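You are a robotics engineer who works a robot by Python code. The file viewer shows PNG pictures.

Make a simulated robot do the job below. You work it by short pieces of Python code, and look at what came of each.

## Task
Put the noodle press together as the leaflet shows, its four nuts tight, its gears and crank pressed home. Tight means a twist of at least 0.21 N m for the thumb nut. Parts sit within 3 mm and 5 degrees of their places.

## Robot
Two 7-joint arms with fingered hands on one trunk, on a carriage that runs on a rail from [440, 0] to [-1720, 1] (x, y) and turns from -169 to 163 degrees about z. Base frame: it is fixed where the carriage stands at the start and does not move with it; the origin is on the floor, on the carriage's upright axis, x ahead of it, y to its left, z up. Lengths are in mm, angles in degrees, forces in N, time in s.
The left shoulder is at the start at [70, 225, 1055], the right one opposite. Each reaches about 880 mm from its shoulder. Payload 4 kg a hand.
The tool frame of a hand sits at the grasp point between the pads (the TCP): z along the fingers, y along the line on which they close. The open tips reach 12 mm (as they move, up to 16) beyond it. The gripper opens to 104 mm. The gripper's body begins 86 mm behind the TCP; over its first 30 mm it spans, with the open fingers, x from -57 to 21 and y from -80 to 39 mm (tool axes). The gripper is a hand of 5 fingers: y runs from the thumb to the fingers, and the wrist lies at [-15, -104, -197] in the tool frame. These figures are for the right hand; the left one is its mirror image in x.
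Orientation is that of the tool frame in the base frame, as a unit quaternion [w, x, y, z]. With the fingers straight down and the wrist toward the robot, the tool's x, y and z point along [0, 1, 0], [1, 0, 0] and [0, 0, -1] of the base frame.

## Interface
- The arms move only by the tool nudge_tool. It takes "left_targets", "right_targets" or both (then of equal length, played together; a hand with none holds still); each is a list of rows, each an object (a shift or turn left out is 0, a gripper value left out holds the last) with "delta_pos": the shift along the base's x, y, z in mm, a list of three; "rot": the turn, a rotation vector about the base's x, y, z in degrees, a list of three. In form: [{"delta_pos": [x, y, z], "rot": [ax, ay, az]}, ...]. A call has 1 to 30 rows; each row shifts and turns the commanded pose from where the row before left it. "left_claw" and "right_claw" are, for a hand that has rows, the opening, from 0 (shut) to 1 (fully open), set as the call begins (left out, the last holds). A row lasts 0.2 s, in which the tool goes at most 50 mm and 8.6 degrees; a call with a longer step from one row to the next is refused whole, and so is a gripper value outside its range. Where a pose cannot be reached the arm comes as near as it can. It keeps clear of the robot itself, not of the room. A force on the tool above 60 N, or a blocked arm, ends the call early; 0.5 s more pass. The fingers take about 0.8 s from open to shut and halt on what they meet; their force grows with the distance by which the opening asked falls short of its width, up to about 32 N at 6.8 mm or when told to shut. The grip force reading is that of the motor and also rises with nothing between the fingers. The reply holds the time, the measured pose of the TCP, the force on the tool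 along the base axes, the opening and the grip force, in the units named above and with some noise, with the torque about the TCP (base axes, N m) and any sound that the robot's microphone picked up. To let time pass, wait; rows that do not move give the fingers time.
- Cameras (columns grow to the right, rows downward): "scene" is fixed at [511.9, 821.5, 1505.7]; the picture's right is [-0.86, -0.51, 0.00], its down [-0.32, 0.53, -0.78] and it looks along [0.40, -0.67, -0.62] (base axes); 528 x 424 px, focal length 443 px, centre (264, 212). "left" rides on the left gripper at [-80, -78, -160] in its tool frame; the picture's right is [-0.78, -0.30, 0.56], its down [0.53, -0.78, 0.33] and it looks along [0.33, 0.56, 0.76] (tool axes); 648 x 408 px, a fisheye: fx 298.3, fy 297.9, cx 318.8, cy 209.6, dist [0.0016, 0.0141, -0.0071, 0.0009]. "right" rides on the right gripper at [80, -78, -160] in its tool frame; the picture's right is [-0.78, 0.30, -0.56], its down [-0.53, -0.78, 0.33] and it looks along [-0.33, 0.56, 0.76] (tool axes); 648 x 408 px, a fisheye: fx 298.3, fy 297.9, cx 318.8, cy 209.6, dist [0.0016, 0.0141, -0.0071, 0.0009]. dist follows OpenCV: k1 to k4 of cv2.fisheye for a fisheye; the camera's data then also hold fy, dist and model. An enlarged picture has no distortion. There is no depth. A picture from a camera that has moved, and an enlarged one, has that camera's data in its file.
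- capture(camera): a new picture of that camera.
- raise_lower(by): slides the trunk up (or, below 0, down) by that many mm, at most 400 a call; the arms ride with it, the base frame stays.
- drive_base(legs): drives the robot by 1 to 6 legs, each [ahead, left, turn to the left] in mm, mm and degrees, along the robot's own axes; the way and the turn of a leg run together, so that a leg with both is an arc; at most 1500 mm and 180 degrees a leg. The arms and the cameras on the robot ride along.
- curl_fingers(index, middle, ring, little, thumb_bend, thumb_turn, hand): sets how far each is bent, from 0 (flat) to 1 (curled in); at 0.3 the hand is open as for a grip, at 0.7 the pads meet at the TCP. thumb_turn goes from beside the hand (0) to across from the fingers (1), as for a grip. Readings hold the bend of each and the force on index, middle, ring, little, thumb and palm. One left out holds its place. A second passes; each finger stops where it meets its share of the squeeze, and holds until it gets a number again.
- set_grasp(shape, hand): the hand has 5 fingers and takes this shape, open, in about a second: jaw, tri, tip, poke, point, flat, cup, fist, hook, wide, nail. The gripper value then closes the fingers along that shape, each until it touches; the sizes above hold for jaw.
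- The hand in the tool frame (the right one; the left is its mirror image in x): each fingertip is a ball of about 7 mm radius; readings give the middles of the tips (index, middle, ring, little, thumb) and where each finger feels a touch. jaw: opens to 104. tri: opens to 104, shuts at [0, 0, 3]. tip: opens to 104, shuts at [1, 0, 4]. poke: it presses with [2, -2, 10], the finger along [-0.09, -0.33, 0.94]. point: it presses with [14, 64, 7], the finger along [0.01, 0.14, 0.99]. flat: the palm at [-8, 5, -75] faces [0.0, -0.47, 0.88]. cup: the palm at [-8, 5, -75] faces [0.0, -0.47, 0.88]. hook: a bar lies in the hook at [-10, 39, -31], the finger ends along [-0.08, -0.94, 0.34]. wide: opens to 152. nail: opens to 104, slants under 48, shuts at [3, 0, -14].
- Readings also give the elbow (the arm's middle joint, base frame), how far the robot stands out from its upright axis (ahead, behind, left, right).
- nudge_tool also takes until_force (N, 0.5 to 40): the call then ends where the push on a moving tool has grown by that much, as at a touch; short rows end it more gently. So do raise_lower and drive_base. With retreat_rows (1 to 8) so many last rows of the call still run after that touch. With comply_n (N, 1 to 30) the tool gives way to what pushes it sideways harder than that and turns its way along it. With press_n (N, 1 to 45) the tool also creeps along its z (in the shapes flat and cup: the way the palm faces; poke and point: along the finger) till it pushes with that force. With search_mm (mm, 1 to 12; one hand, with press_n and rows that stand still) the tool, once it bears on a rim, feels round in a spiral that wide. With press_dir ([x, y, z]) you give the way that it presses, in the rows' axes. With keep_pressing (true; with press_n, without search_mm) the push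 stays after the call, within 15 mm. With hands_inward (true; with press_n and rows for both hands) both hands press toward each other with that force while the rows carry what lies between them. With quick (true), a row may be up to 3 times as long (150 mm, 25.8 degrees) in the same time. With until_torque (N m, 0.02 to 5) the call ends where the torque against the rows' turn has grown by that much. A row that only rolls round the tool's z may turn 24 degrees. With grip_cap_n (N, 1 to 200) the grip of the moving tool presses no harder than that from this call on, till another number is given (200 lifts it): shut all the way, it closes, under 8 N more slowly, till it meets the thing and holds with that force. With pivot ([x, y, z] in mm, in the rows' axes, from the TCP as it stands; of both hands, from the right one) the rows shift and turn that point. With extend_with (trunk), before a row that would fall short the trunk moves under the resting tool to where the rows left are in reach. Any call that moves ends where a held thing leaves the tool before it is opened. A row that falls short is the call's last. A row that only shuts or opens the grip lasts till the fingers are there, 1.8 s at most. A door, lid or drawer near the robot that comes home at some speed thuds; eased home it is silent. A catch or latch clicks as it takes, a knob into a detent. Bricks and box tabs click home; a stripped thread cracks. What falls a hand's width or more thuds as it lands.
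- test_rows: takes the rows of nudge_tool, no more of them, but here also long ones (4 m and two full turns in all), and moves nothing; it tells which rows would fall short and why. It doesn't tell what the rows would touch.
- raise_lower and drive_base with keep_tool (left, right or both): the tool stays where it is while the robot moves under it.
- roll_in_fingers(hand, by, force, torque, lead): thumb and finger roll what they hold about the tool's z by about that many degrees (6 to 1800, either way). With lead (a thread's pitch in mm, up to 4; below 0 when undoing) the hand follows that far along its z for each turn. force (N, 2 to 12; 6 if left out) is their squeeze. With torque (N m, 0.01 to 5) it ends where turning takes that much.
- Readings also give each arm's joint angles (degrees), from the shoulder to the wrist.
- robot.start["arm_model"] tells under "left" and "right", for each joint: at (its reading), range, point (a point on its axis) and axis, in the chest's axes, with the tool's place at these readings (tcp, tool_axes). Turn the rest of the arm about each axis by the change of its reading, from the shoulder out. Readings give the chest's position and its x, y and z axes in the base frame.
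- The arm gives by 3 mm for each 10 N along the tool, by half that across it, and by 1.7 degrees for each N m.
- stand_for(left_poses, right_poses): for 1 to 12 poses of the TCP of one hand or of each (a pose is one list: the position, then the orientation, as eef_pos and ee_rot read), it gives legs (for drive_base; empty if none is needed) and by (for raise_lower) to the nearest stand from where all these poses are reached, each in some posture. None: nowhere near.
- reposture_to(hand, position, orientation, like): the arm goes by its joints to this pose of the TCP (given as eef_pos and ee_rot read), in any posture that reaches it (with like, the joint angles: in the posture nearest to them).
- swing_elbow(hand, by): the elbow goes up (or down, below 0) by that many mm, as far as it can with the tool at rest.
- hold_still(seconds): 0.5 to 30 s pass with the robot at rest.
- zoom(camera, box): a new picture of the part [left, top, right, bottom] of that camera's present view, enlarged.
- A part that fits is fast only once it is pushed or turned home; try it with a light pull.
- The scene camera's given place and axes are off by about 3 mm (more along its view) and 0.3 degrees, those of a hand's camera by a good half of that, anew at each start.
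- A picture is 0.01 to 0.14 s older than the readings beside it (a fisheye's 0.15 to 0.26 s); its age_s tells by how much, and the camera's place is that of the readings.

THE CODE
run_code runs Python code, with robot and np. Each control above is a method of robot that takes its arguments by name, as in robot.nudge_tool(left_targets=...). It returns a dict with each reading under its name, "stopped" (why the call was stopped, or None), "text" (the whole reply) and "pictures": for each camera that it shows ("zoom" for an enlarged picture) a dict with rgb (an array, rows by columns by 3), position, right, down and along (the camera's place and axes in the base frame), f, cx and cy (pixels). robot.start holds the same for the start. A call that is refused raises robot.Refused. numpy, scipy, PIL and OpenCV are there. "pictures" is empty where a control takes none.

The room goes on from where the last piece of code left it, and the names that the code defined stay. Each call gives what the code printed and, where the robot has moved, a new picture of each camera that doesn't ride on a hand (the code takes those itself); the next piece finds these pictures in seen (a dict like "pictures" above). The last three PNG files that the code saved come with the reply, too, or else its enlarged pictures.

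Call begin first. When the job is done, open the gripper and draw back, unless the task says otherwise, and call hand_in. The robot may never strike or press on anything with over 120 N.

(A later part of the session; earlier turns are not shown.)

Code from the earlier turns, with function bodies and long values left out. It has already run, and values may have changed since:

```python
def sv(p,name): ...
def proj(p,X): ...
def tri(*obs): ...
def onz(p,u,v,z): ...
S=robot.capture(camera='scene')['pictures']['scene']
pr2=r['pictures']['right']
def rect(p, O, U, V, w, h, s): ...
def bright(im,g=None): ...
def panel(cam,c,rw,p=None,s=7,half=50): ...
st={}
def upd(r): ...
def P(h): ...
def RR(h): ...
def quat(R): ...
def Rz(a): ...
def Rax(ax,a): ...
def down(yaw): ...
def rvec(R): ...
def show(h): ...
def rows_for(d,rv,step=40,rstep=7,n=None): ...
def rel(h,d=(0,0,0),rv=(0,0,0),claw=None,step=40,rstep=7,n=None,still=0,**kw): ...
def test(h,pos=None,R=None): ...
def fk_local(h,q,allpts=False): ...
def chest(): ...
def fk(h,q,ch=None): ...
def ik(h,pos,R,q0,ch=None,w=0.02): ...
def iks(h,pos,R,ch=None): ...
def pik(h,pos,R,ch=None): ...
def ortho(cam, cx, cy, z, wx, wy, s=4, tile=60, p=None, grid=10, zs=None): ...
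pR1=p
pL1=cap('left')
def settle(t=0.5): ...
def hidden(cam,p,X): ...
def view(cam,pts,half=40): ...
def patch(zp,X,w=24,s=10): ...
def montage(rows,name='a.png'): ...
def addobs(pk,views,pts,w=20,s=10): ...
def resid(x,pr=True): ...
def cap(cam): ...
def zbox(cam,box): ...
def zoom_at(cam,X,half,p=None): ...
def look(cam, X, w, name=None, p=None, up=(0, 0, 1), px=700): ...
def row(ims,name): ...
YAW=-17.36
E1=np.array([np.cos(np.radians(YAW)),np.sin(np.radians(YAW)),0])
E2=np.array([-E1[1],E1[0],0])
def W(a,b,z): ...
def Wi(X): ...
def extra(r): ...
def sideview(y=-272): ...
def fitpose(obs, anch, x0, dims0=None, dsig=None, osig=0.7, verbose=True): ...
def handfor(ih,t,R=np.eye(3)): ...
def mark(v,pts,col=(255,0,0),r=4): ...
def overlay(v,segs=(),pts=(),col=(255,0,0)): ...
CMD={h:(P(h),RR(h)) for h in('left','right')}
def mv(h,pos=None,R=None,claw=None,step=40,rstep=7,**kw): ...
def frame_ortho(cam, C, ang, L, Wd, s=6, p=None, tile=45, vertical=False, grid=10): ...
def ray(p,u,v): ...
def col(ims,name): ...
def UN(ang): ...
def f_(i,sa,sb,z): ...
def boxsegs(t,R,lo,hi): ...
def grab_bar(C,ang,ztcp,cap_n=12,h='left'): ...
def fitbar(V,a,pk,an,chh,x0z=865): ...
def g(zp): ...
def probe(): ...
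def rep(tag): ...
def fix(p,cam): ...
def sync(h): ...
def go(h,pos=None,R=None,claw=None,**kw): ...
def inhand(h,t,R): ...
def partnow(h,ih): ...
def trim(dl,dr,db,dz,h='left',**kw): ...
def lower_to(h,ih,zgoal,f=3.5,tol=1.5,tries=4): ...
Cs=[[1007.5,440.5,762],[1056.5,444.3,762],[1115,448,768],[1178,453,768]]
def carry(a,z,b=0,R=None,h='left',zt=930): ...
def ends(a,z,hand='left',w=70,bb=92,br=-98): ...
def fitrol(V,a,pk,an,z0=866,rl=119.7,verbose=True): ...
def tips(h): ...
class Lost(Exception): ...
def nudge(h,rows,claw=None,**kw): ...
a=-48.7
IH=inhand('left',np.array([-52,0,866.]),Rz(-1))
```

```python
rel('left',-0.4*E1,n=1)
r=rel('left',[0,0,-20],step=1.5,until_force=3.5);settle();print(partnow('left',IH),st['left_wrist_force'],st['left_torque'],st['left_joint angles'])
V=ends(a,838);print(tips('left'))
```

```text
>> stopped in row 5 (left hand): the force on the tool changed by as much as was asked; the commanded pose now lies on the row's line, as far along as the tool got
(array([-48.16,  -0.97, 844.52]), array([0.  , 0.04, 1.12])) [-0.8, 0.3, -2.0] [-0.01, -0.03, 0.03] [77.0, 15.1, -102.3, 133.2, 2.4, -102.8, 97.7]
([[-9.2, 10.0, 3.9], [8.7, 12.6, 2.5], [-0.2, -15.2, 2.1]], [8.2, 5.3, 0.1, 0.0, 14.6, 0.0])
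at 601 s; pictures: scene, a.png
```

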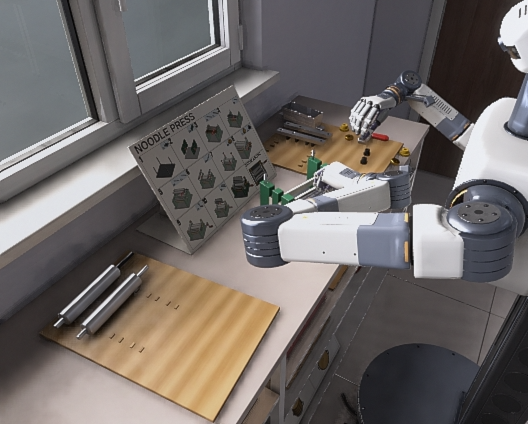

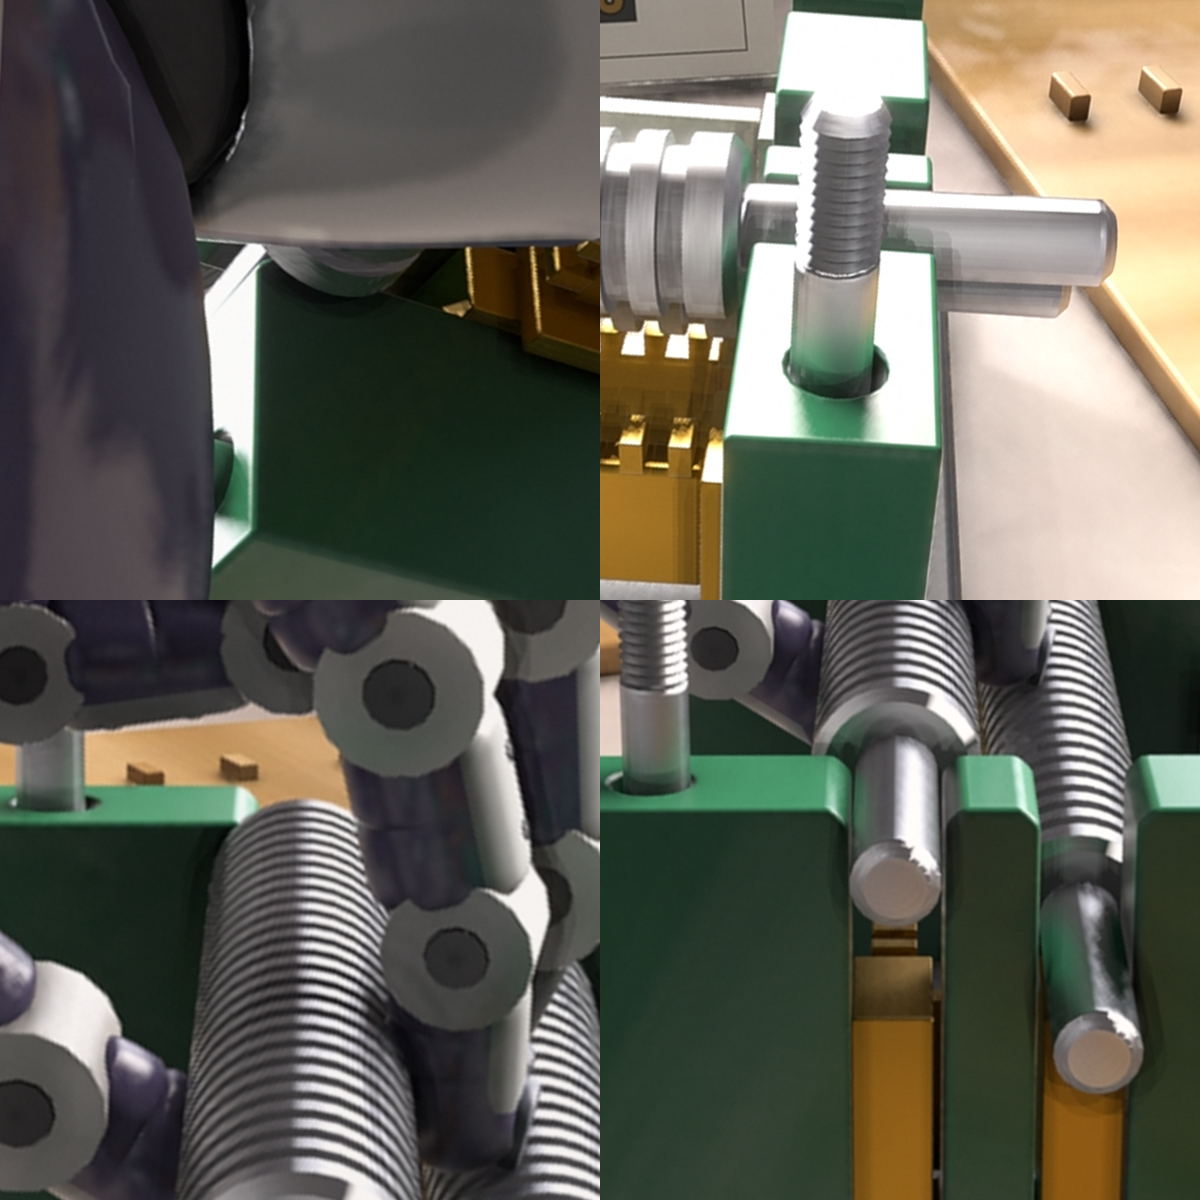

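```python
ims=[]
for g_ in (0.15,0.185,0.22,0.255):
    rel('left',claw=g_,still=2);print(st['left_finger_gap'],st['left_wrist_force'],tips('left'));ims.append(look('right',W(a,-60,840),80,px=400)['rgb'])
row(ims,'a.png')
```

```text
17.8 [-4.3, 2.6, -1.8] ([[-9.4, 11.8, 3.8], [8.5, 13.5, 3.0], [0.4, -21.7, 2.7]], [0.0, 0.1, 0.0, 0.1, 4.7, 0.0])
20.8 [-5.5, 2.1, -1.3] ([[-9.1, 13.9, 4.0], [8.4, 15.4, 3.4], [-0.1, -18.4, 1.5]], [0.0, 0.1, 0.0, 0.1, 6.1, 0.0])
24.3 [-2.0, 1.7, 0.4] ([[-8.6, 16.4, 4.3], [9.0, 17.9, 3.0], [0.2, -18.1, 1.0]], [0.1, 0.1, 0.0, 0.1, 2.8, 0.1])
26.6 [-1.4, -0.4, 0.0] ([[-7.9, 20.2, 3.6], [8.7, 19.9, 3.1], [-1.4, -21.9, 3.3]], [0.0, 0.0, 0.0, 0.1, 0.7, 0.1])
at 606 s; pictures: scene, a.png
```

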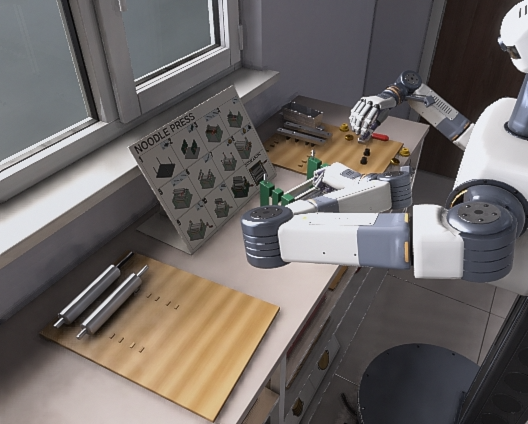

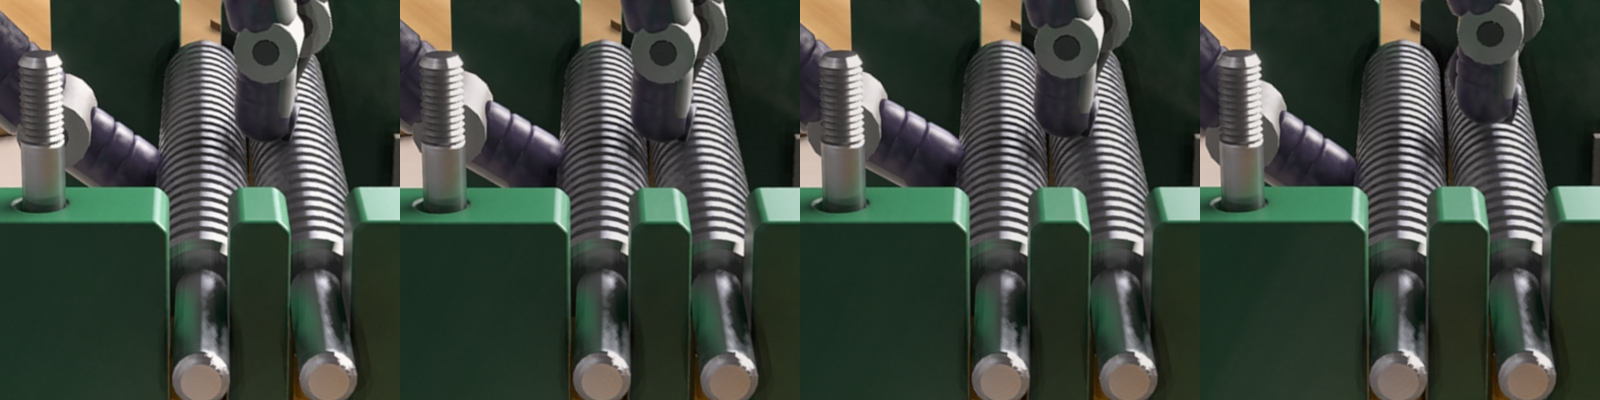

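```python
rel('left',claw=0.31,still=2)
rel('left',-RR('left')[:,2]*20+[0,0,15],step=6)
mv('left',W(-50,0,930),down(YAW),step=15,rstep=5)
print(tri((S,279,72),(pr2,444,97),(pR1,400,140)),tri((S,277,78),(pr2,441,108),(pR1,398,150)))
mv('left',[950,250,930],down(0),step=35)
upd(robot.set_grasp(shape='jaw',hand='left'))
ang=94.5;U,N=UN(ang-180);C=np.array(Cs[2],float);C2=C+1.7*U-1.0*N
mv('left',[1060,C2[1],880],down(ang-90),claw=0.42,step=35)
go('left',[C2[0],C2[1],820],step=25);settle();print(st['left_joint angles'],st['left_finger_gap'])
a_=frame_ortho('left',[C2[0],C2[1],768],ang-180,300,60,s=4.5);col([a_],'a.png');sv(cap('left'),'b.png')
```

```text
(array([1183.5, -412.9, 1009.8]), [34.7, 61.6, 59.7]) (array([1204.9, -435.7,  981.5]), [37.8, 61.1, 57.5])
[72.1, 55.8, -67.0, 69.5, 66.7, -58.3, 18.5] 44.1
at 618 s; pictures: scene, a.png, b.png
```

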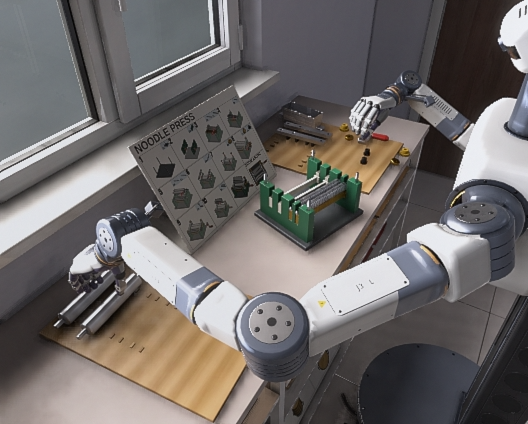

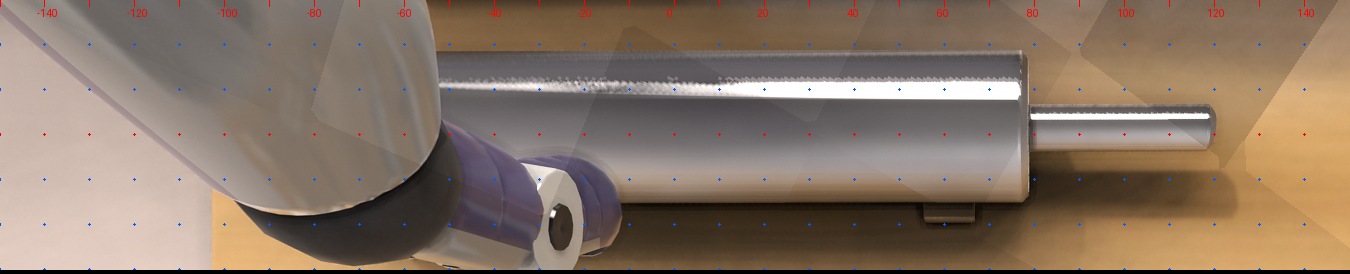

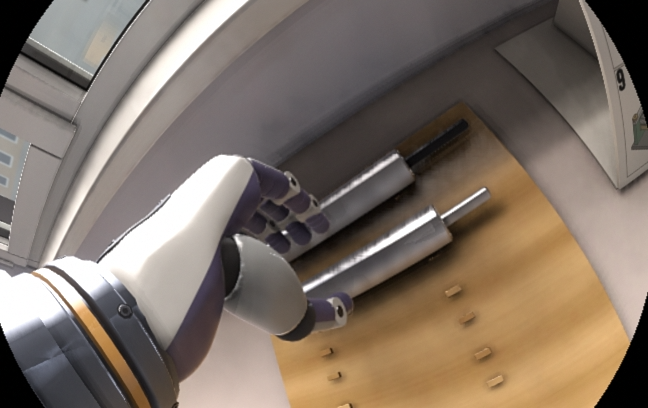

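```python
p=cap('left')
def xz(obs):
    A=[];b=[]
    for p_,u,v in obs:
        o,d=ray(p_,u,v);n=np.array([d[2],-d[0]]);n/=np.linalg.norm(n);A.append(n);b.append(n@o[[0,2]])
    x=np.linalg.lstsq(np.array(A),np.array(b),rcond=None)[0];return x,np.array(A)@x-b
print('sill lower edge',xz([(p,213,103),(p,130,180),(pL1,400,97),(pL1,300,163),(S,0,282),(S,100,213)]))
C2=C2+1.7*U+1.4*N
mv('left',[C2[0],C2[1],790],claw=0.39,step=10)
mv('left',[C2[0],C2[1],765.8],step=4,until_force=3);settle();show('left');print(CMD['left'][0])
v0=look('left',[C2[0],C2[1],768],90)
rel('left',claw=0,still=5,grip_cap_n=24);show('left');print(st['left_fingertips'])
rel('left',[0,0,12],step=3,still=3);show('left');print(st['left_fingertips'])
settle(1);print(st['left_fingertips'])
b_=frame_ortho('left',[C2[0],C2[1],779],ang-180,300,60,s=4.5)
col([b_],'a.png');row([v0,look('left',[C2[0],C2[1],780],90)],'b.png')
```

```text
sill lower edge (array([1234.67,  896.17]), array([ -2.64,   5.91,   6.31,  13.18, -10.26, -12.24]))
left t 621.1 pos [1114.8  445.1  765.4] y [1.   0.08 0.  ] z [ 0. -0. -1.] F [-0.4, 0.1, 0.3] T [-0.01, -0.02, 0.01] gap 39.1 grip 0.1 ff [0.1, 0.1, 0.2, 0.0, 0.0, 0.0] stop None
[1115.54  444.73  765.71]
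left t 623.3 pos [1115.2  445.5  764.9] y [1.   0.08 0.  ] z [ 0.  0. -1.] F [1.4, 2.1, -0.3] T [0.0, -0.02, -0.06] gap 21.4 grip 24.2 ff [12.9, 6.3, 3.8, 1.6, 22.6, 0.0] stop None
[[-7.6, 18.8, 4.2], [8.9, 20.0, 4.3], [26.5, 19.6, 0.0], [42.7, 17.2, -11.8], [-1.4, -20.5, 2.6]]
left t 624.8 pos [1117.3  444.7  777.1] y [1.   0.08 0.  ] z [ 0. -0. -1.] F [0.9, -0.6, -3.9] T [-0.03, 0.0, -0.01] gap 21.3 grip 24.1 ff [13.4, 6.0, 3.0, 0.4, 22.2, 0.0] stop None
[[-5.7, 18.5, 3.9], [10.2, 19.6, 4.4], [26.8, 19.1, 0.7], [41.1, 15.8, -12.9], [-1.8, -19.8, 3.4]]
[[-4.4, 19.3, 3.9], [11.4, 18.5, 3.8], [26.8, 19.1, 0.7], [42.5, 14.7, -13.1], [-1.8, -19.8, 3.4]]
at 626 s; pictures: scene, a.png, b.png
```

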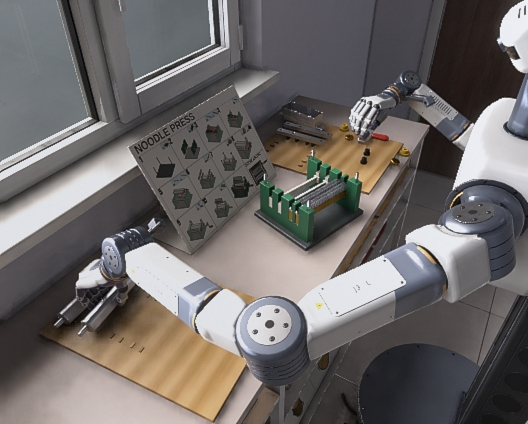

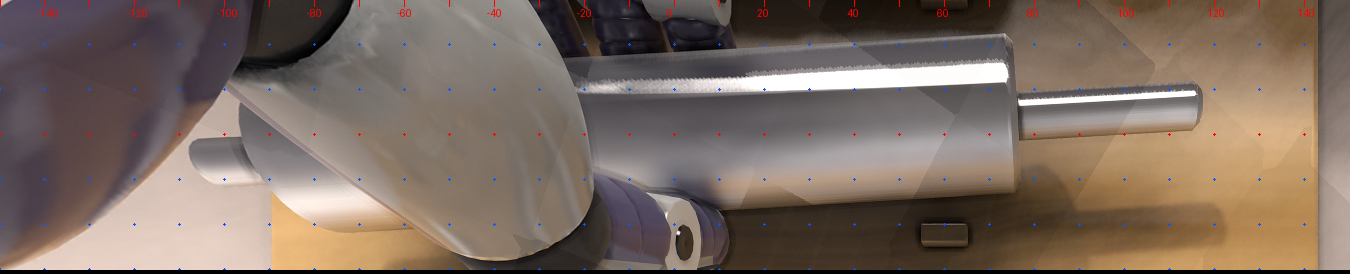

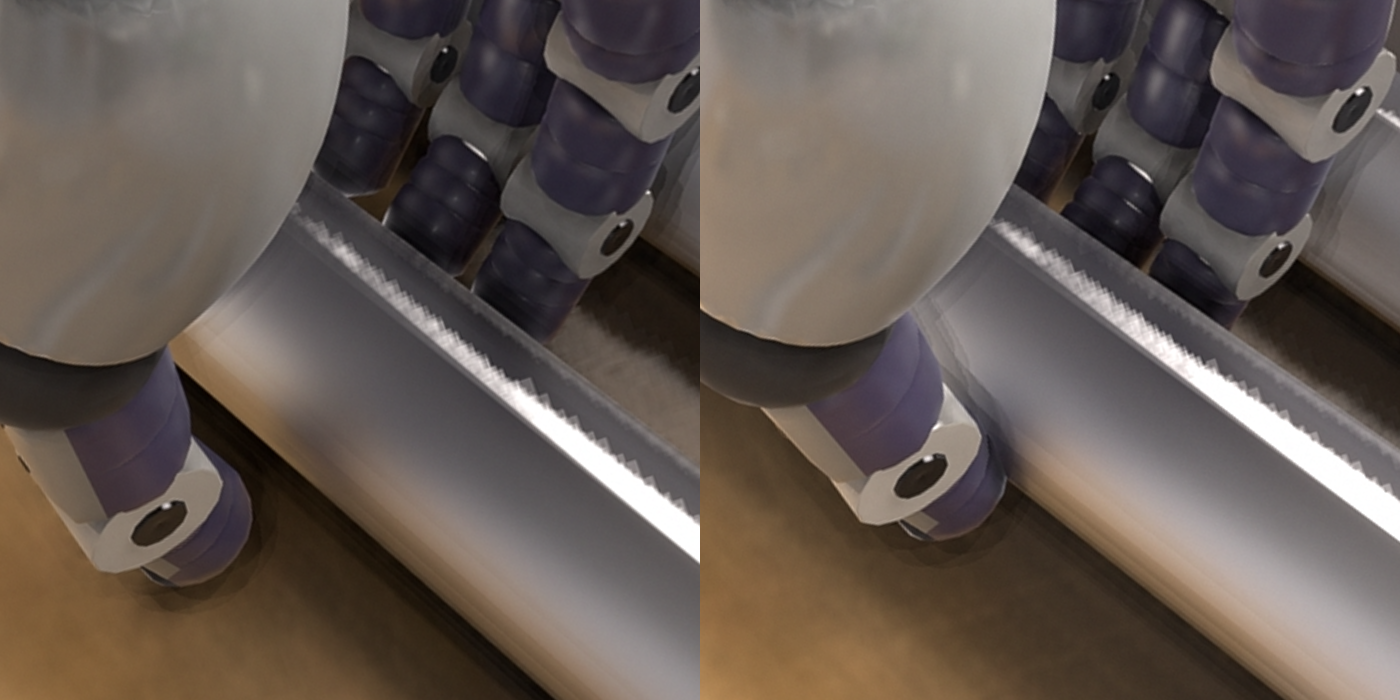

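```python
a=13.5
rel('left',[0,0,40],step=10);mv('left',[1040,420,900],step=20)
carry(a,878,b=-2,R=down(YAW-3),zt=925)
rel('left',[0,0,-3],E2*24,rstep=3,still=2);show('left');print(st['left_fingertips'],st['left_joint angles'])
V=ends(a,865,w=80)
```

```text
left t 637.8 pos [912.3 -72.3 878.2] y [ 0.94 -0.34 -0.  ] z [-0. -0. -1.] F [-0.7, 0.6, -4.3] T [-0.04, -0.03, -0.02] gap 20.9 grip 24.0 ff [13.1, 4.4, 3.5, 1.4, 21.9, 0.1] stop None
[[-6.0, 19.0, 4.3], [11.4, 18.5, 3.8], [27.8, 18.8, -0.5], [43.6, 13.8, -12.8], [-1.3, -20.2, 2.9]]
left t 639.9 pos [912.8 -73.2 874.6] y [ 0.85 -0.32 -0.41] z [-0.39  0.12 -0.91] F [-0.6, 0.2, -4.6] T [-0.01, -0.01, 0.05] gap 21.0 grip 23.8 ff [13.6, 5.0, 4.2, 0.5, 21.2, 0.0] stop None
[[-6.0, 19.0, 4.3], [11.4, 18.5, 3.8], [27.8, 18.8, -0.5], [43.6, 13.8, -12.8], [-0.1, -19.1, 2.4]] [82.5, 7.9, -74.1, 89.4, 71.8, -96.7, 57.7]
at 640 s; pictures: scene, a.png
```

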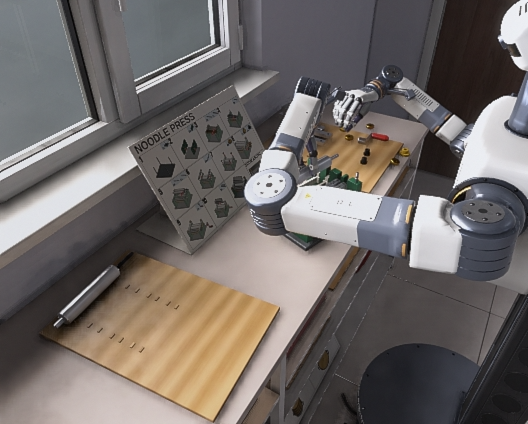

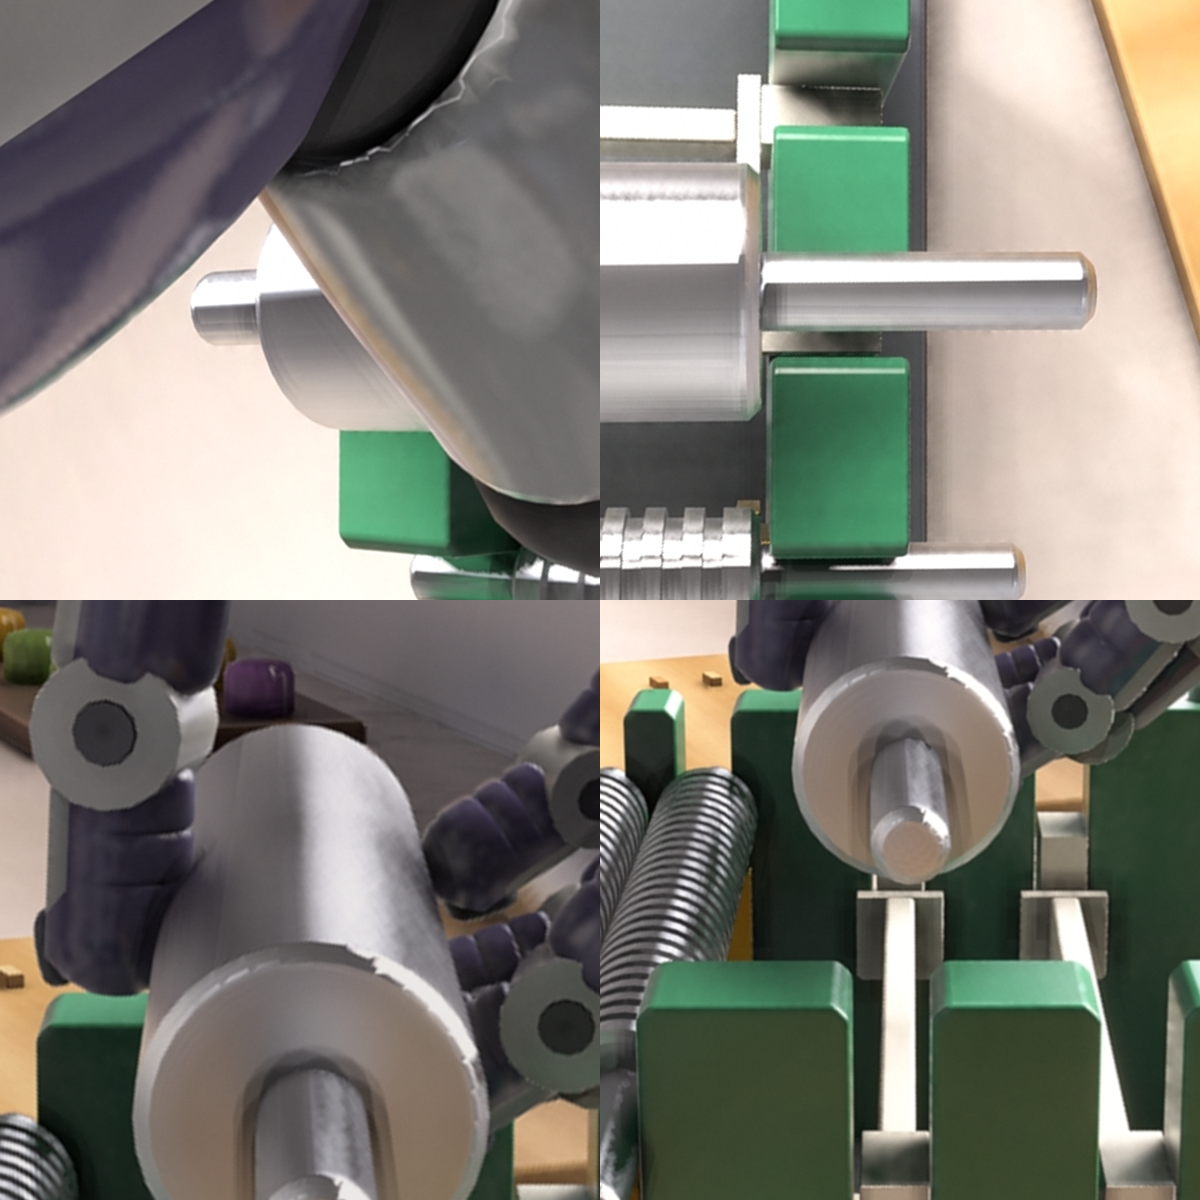

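```python
t,R=fitrol(V,a,{'0':(208,308),'1e':(491,291),'1b':(160,291),'2':(297,244),'3e':(311,246),'3b':(306,167)},
 [(1,(173,357),(a-5.5,-80.2,848)),(1,(307,357),(a-5.5,-99.5,848)),(3,(252,418),(a-5.5,-99.5,848)),(3,(332,418),(a+5.5,-99.5,848)),(3,(132,114),(-21.2,80.2,848)),(0,(340,540),(-21.2,99.5,848))],z0=875)
IH=inhand('left',t,R)
pos,Rh=handfor(IH,[a,-0.3,869]);go('left',pos,Rh,step=3,rstep=1);print(partnow('left',IH))
r=rel('left',[0,0,-12],step=2,until_force=4);settle();print(partnow('left',IH),st['left_wrist_force'],st['left_torque'])
V=ends(a,855,w=80)
```

```text
pose [ 14.08  -0.14 875.57  -0.97   0.47] off [ 1.17  0.7  -0.97  0.31 -0.25 -1.  ] res [0.13 0.22 0.15 0.13 0.22 0.09 1.03 1.   0.6  0.8  1.09 2.35]
ends [ 13.35  89.84 874.05] [ 14.81 -90.12 877.09] tcp [ 13.5  -2.  875. ]
(array([ 13.5,  -0.3, 869. ]), array([-0.,  0., -0.]))
(array([ 13.5,  -0.3, 857. ]), array([-0.,  0., -0.])) [-1.3, 0.6, -4.5] [-0.02, 0.0, -0.03]
at 643 s; pictures: scene, a.png
```

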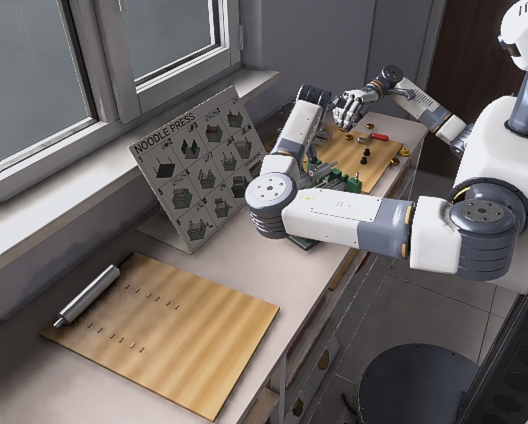

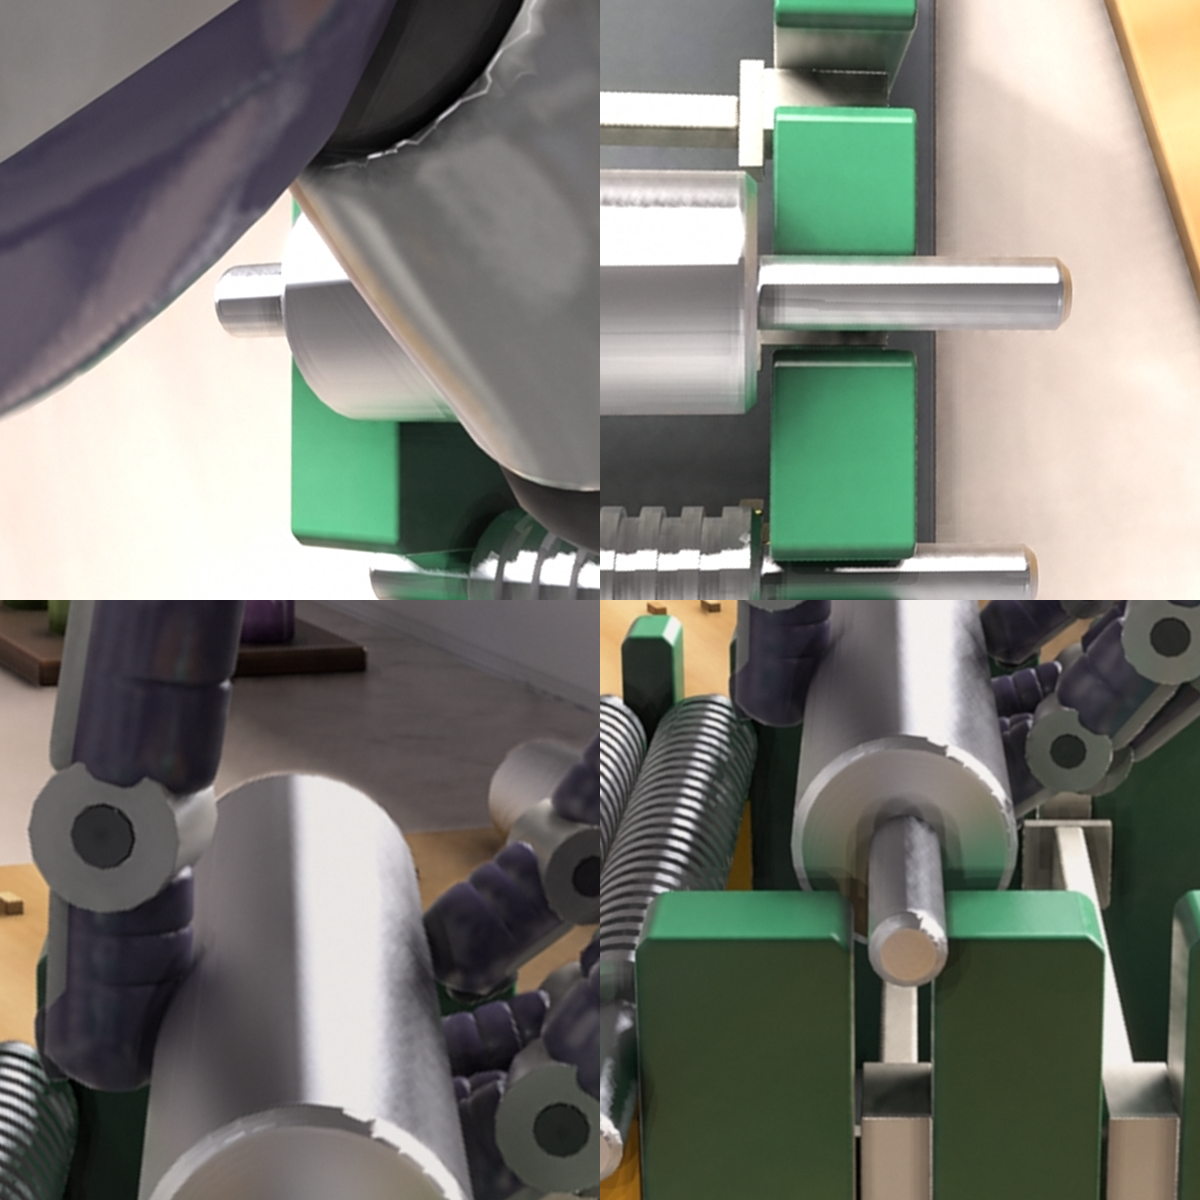

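```python
trim(0,-1.8,0,0)
lower_to('left',IH,828.3,f=4,tries=2)
V=ends(a,835,w=80)
```

```text
(array([ 12.62,  -0.31, 857.  ]), array([-0.  ,  0.  , -0.57])) [-0.3, -1.1, -4.7] [-0.01, 0.02, -0.01]
  >> stopped in row 6 (left hand): the force on the tool changed by as much as was asked; the commanded pose now lies on the row's line, as far along as the tool got
(array([ 12.59,  -0.23, 828.8 ]), array([ 0.04,  0.06, -0.54])) 828.8116842859132 [-0.2, -0.6, -2.2] [-0.04, -0.07, -0.01]
at 648 s; pictures: scene, a.png
```

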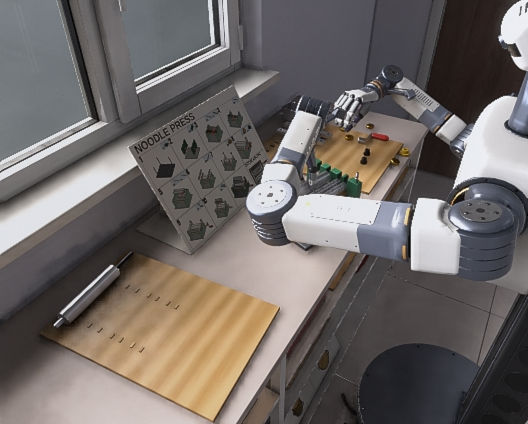

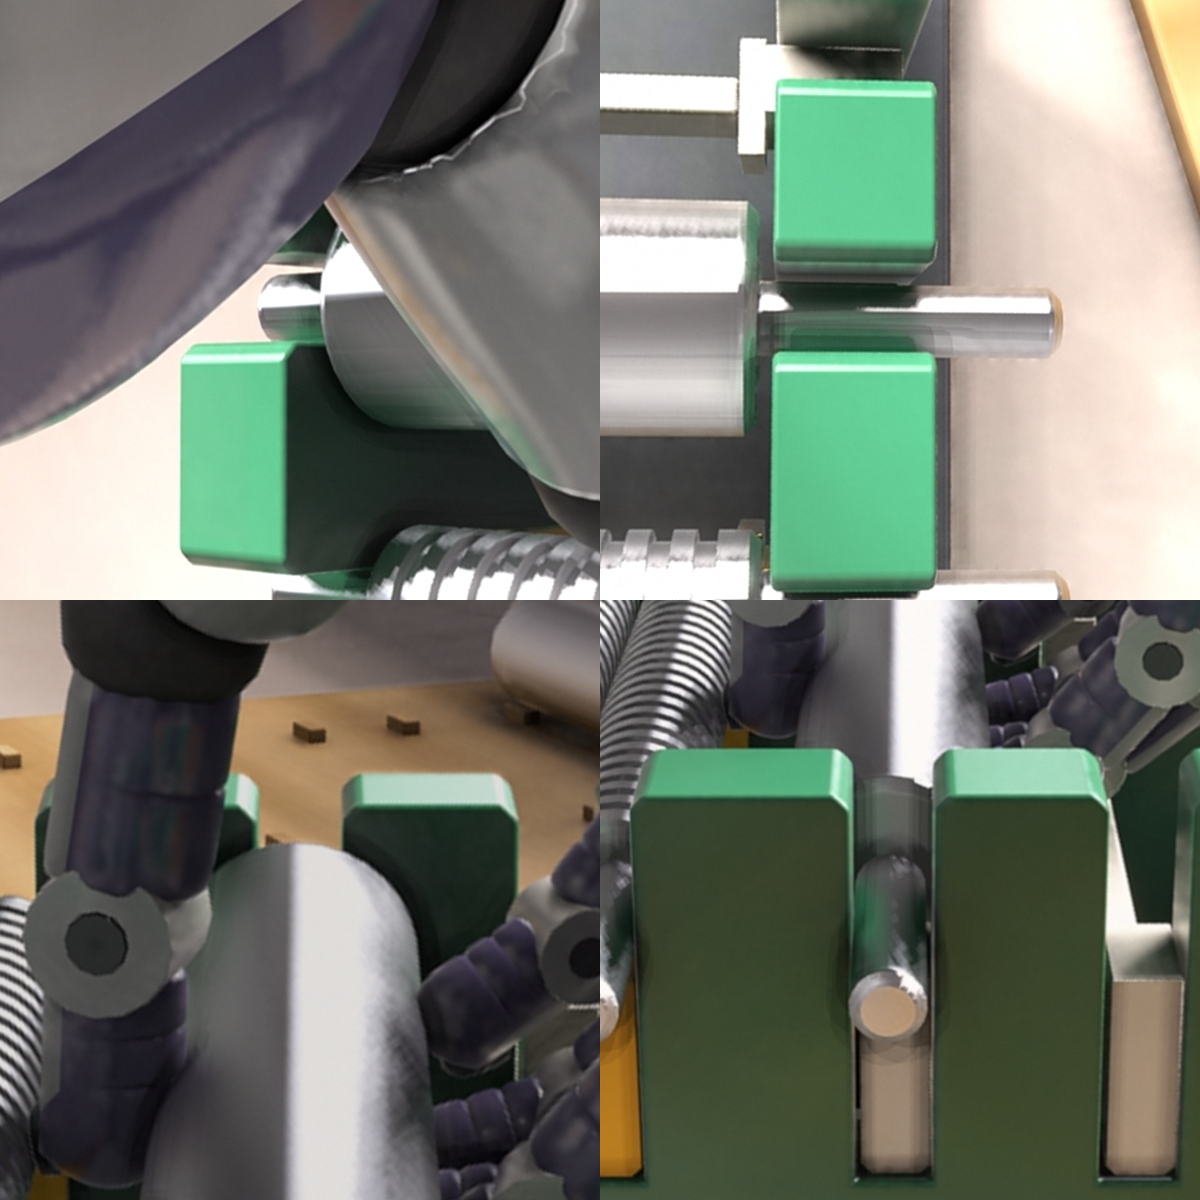

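```python
zt_=RR('left')[:,2];yt_=RR('left')[:,1]
rel('left',claw=0.26,still=2);print(st['left_wrist_force'],st['left_finger forces'])
rel('left',-zt_*3+yt_*1.5,claw=0.31,n=2,still=2);print(st['left_wrist_force'],st['left_finger forces'])
rel('left',-zt_*7,claw=0.35,n=3,still=1);print(st['left_wrist_force'],st['left_finger forces'])
rel('left',-zt_*30,step=6);print(st['left_wrist_force'],st['left_finger forces'])
mv('left',W(10,0,930),down(YAW),step=15,rstep=5);settle()
v0=look('right',W(-10,-60,830),190,px=700)
mv('left',[950,250,930],down(0),step=35)
ang=94.5;U,N=UN(ang-180);C=np.array(Cs[3],float);C2=C+4*U-1.0*N
mv('left',[1080,C2[1],860],down(ang-90),claw=0.42,step=35)
go('left',[1120,C2[1],815],step=25);settle();p=cap('left')
a_=frame_ortho('left',[C2[0],C2[1],767.5],ang-180,300,60,s=4.5,p=p);col([a_],'a.png')
vs_=look('scene',[1200,450,850],400,px=700);row([v0,vs_],'b.png');sv(p,'c.png');print(p['position'])
```

```text
[1.6, -1.5, 0.8] [0.8, 3.7, 1.9, 0.0, 1.3, 0.0]
[-1.1, 0.1, -0.7] [0.0, 0.2, 0.0, 0.0, 0.3, 0.0]
[-0.1, -0.7, 0.2] [0.0, 0.1, 0.0, 0.0, 0.1, 0.0]
[0.1, -0.1, 0.7] [0.0, 0.0, 0.1, 0.1, 0.0, 0.0]
[1047.23  361.33  974.31]
at 662 s; pictures: scene, a.png, b.png, c.png
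```

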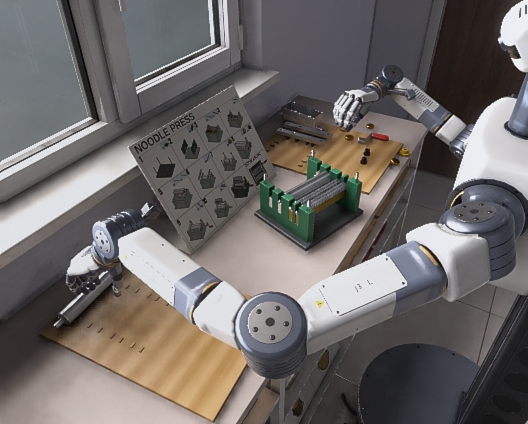

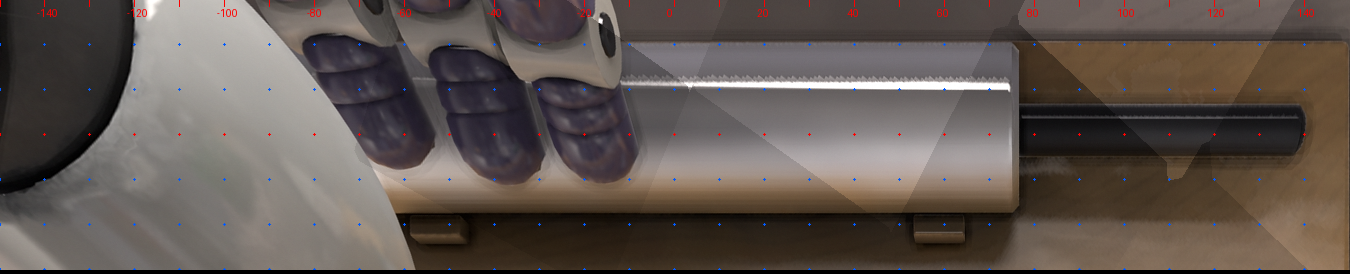

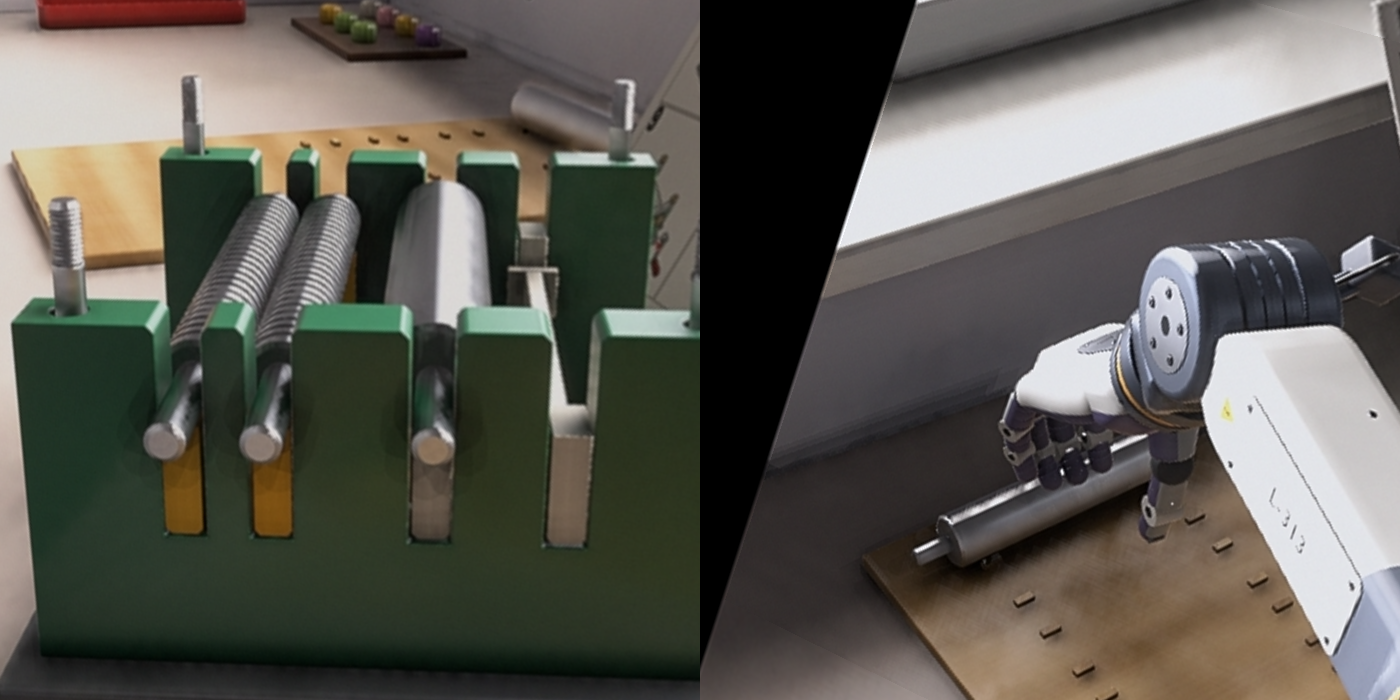

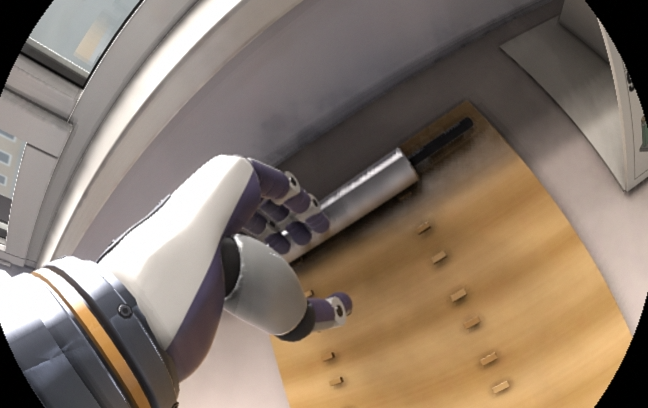

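```python
v1=look('left',[1240,380,900],160,px=600,p=p)
go('left',[1060,C2[1],930],step=25);settle();v2=look('left',[1240,380,900],160,px=600)
row([v1,v2],'a.png');print(v1['position'],v2['position'])
```

```text
[1047.23  361.33  974.31] [ 987.48  361.52 1088.28]
at 664 s; pictures: scene, a.png
```

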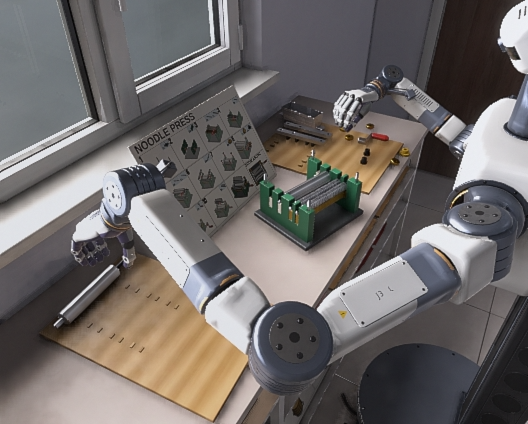

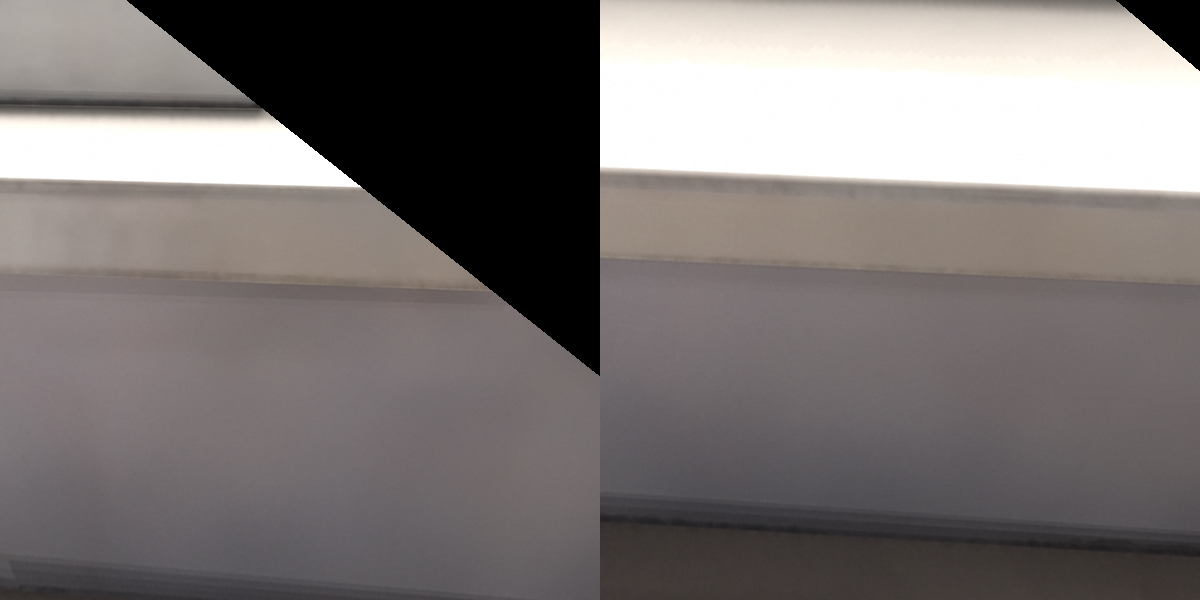

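```python
lo=xz([(v1,300,285),(v2,300,271)]);hi=xz([(v1,300,187),(v2,300,182)]);print(lo,hi)
C2=C2+1.2*N+1.2*U
if lo[0][0]>1240 or lo[0][1]>895:
    mv('left',[1110,C2[1],800],claw=0.39,step=25)
    r=mv('left',[C2[0],C2[1],798],step=5,until_force=3);settle();show('left');print(st['left_joint angles'])
    a_=frame_ortho('left',[C2[0],C2[1],767.5],ang-180,300,60,s=4.5);col([a_],'a.png')
```

```text
(array([1255.07,  898.63]), array([-0., -0.])) (array([1255.83,  926.84]), array([ 0., -0.]))
left t 669.5 pos [1178.7  448.8  799.6] y [ 1.    0.08 -0.01] z [-0.01 -0.   -1.  ] F [-0.8, -0.7, 0.2] T [0.01, 0.01, -0.03] gap 41.7 grip 0.1 ff [0.0, 0.0, 0.0, 0.1, 0.0, 0.0] stop None
[74.9, 41.2, -64.5, 44.1, 67.8, -55.6, 5.6]
at 669 s; pictures: scene, a.png
```

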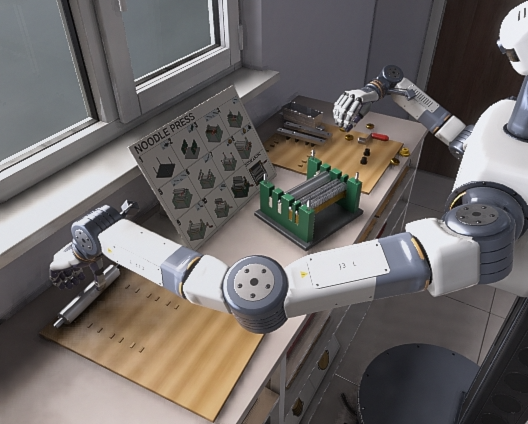

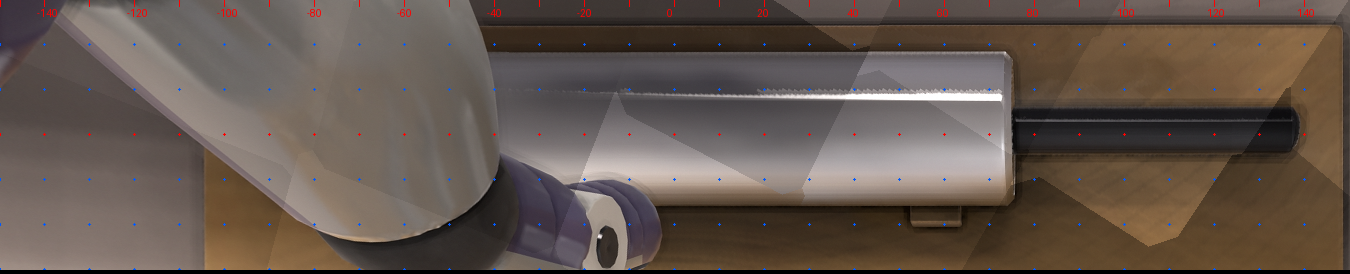

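```python
C2=C2+2*U+1*N
mv('left',[C2[0],C2[1],790],step=5)
mv('left',[C2[0],C2[1],765.8],step=4,until_force=3);settle();show('left')
rel('left',claw=0,still=5,grip_cap_n=24);show('left');print(st['left_fingertips'])
rel('left',[0,0,14],step=3,still=3);show('left');print(st['left_fingertips'])
b_=frame_ortho('left',[C2[0],C2[1],781],ang-180,300,60,s=4.5);col([b_],'b.png')
rel('left',[-70,0,25],step=10);mv('left',[1040,430,900],step=20)
a=47.5
p_=CMD['left'][0];mv('left',[960,300,925],step=22)
mv('left',W(a-20,-4,925),down(YAW-2),step=22,rstep=4)
mv('right',W(a+80,-270,890))
go('left',W(a,-4,880),step=10);show('left');print(st['left_fingertips'])
test('left',W(a,-4,877),Rax(E2,42)@down(YAW-2))
V=ends(a,868,w=90,br=-105)
```

```text
left t 672.8 pos [1179.3  445.3  767.1] y [ 1.    0.08 -0.01] z [-0.01 -0.   -1.  ] F [0.5, -0.1, 0.3] T [0.0, -0.03, -0.03] gap 41.7 grip 0.1 ff [0.0, 0.1, 0.0, 0.0, 0.1, 0.0] stop None
left t 674.9 pos [1180.4  445.6  765.6] y [ 1.    0.08 -0.  ] z [-0. -0. -1.] F [2.0, -0.8, 0.1] T [0.01, 0.01, -0.2] gap 23.1 grip 24.1 ff [13.2, 6.4, 2.8, 1.6, 21.6, 0.0] stop None
[[-5.3, 19.4, 3.6], [12.6, 18.6, 4.2], [28.6, 20.4, -1.0], [43.4, 15.5, -12.1], [-0.6, -20.7, 1.7]]
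left t 676.6 pos [1178.4  445.8  779.5] y [ 1.    0.08 -0.  ] z [-0. -0. -1.] F [1.0, 0.3, -3.7] T [0.0, 0.0, 0.02] gap 22.3 grip 23.8 ff [13.2, 5.9, 2.4, 0.7, 21.6, 0.0] stop None
[[-5.3, 19.4, 3.6], [11.4, 18.3, 4.6], [28.1, 19.0, -0.9], [41.9, 14.4, -11.8], [-0.5, -20.5, 2.9]]
left t 689.9 pos [943.9 -85.7 879.8] y [ 0.94 -0.33  0.  ] z [ 0. -0. -1.] F [0.0, 0.1, -4.6] T [-0.02, -0.01, 0.01] gap 20.6 grip 24.1 ff [13.6, 5.8, 1.9, 0.8, 21.9, 0.0] stop None
[[-5.7, 17.8, 4.2], [11.4, 18.3, 4.6], [27.8, 19.8, 0.3], [42.6, 13.7, -12.3], [0.0, -21.1, 2.9]]
every row is in reach
left fingertips at the last pose, as now bent (base frame): [[953.0, -94.0, 861.0], [960.0, -78.0, 860.0], [968.0, -63.0, 863.0], [977.0, -50.0, 875.0], [929.0, -79.0, 888.0]]
at 690 s; pictures: scene, b.png, a.png
```

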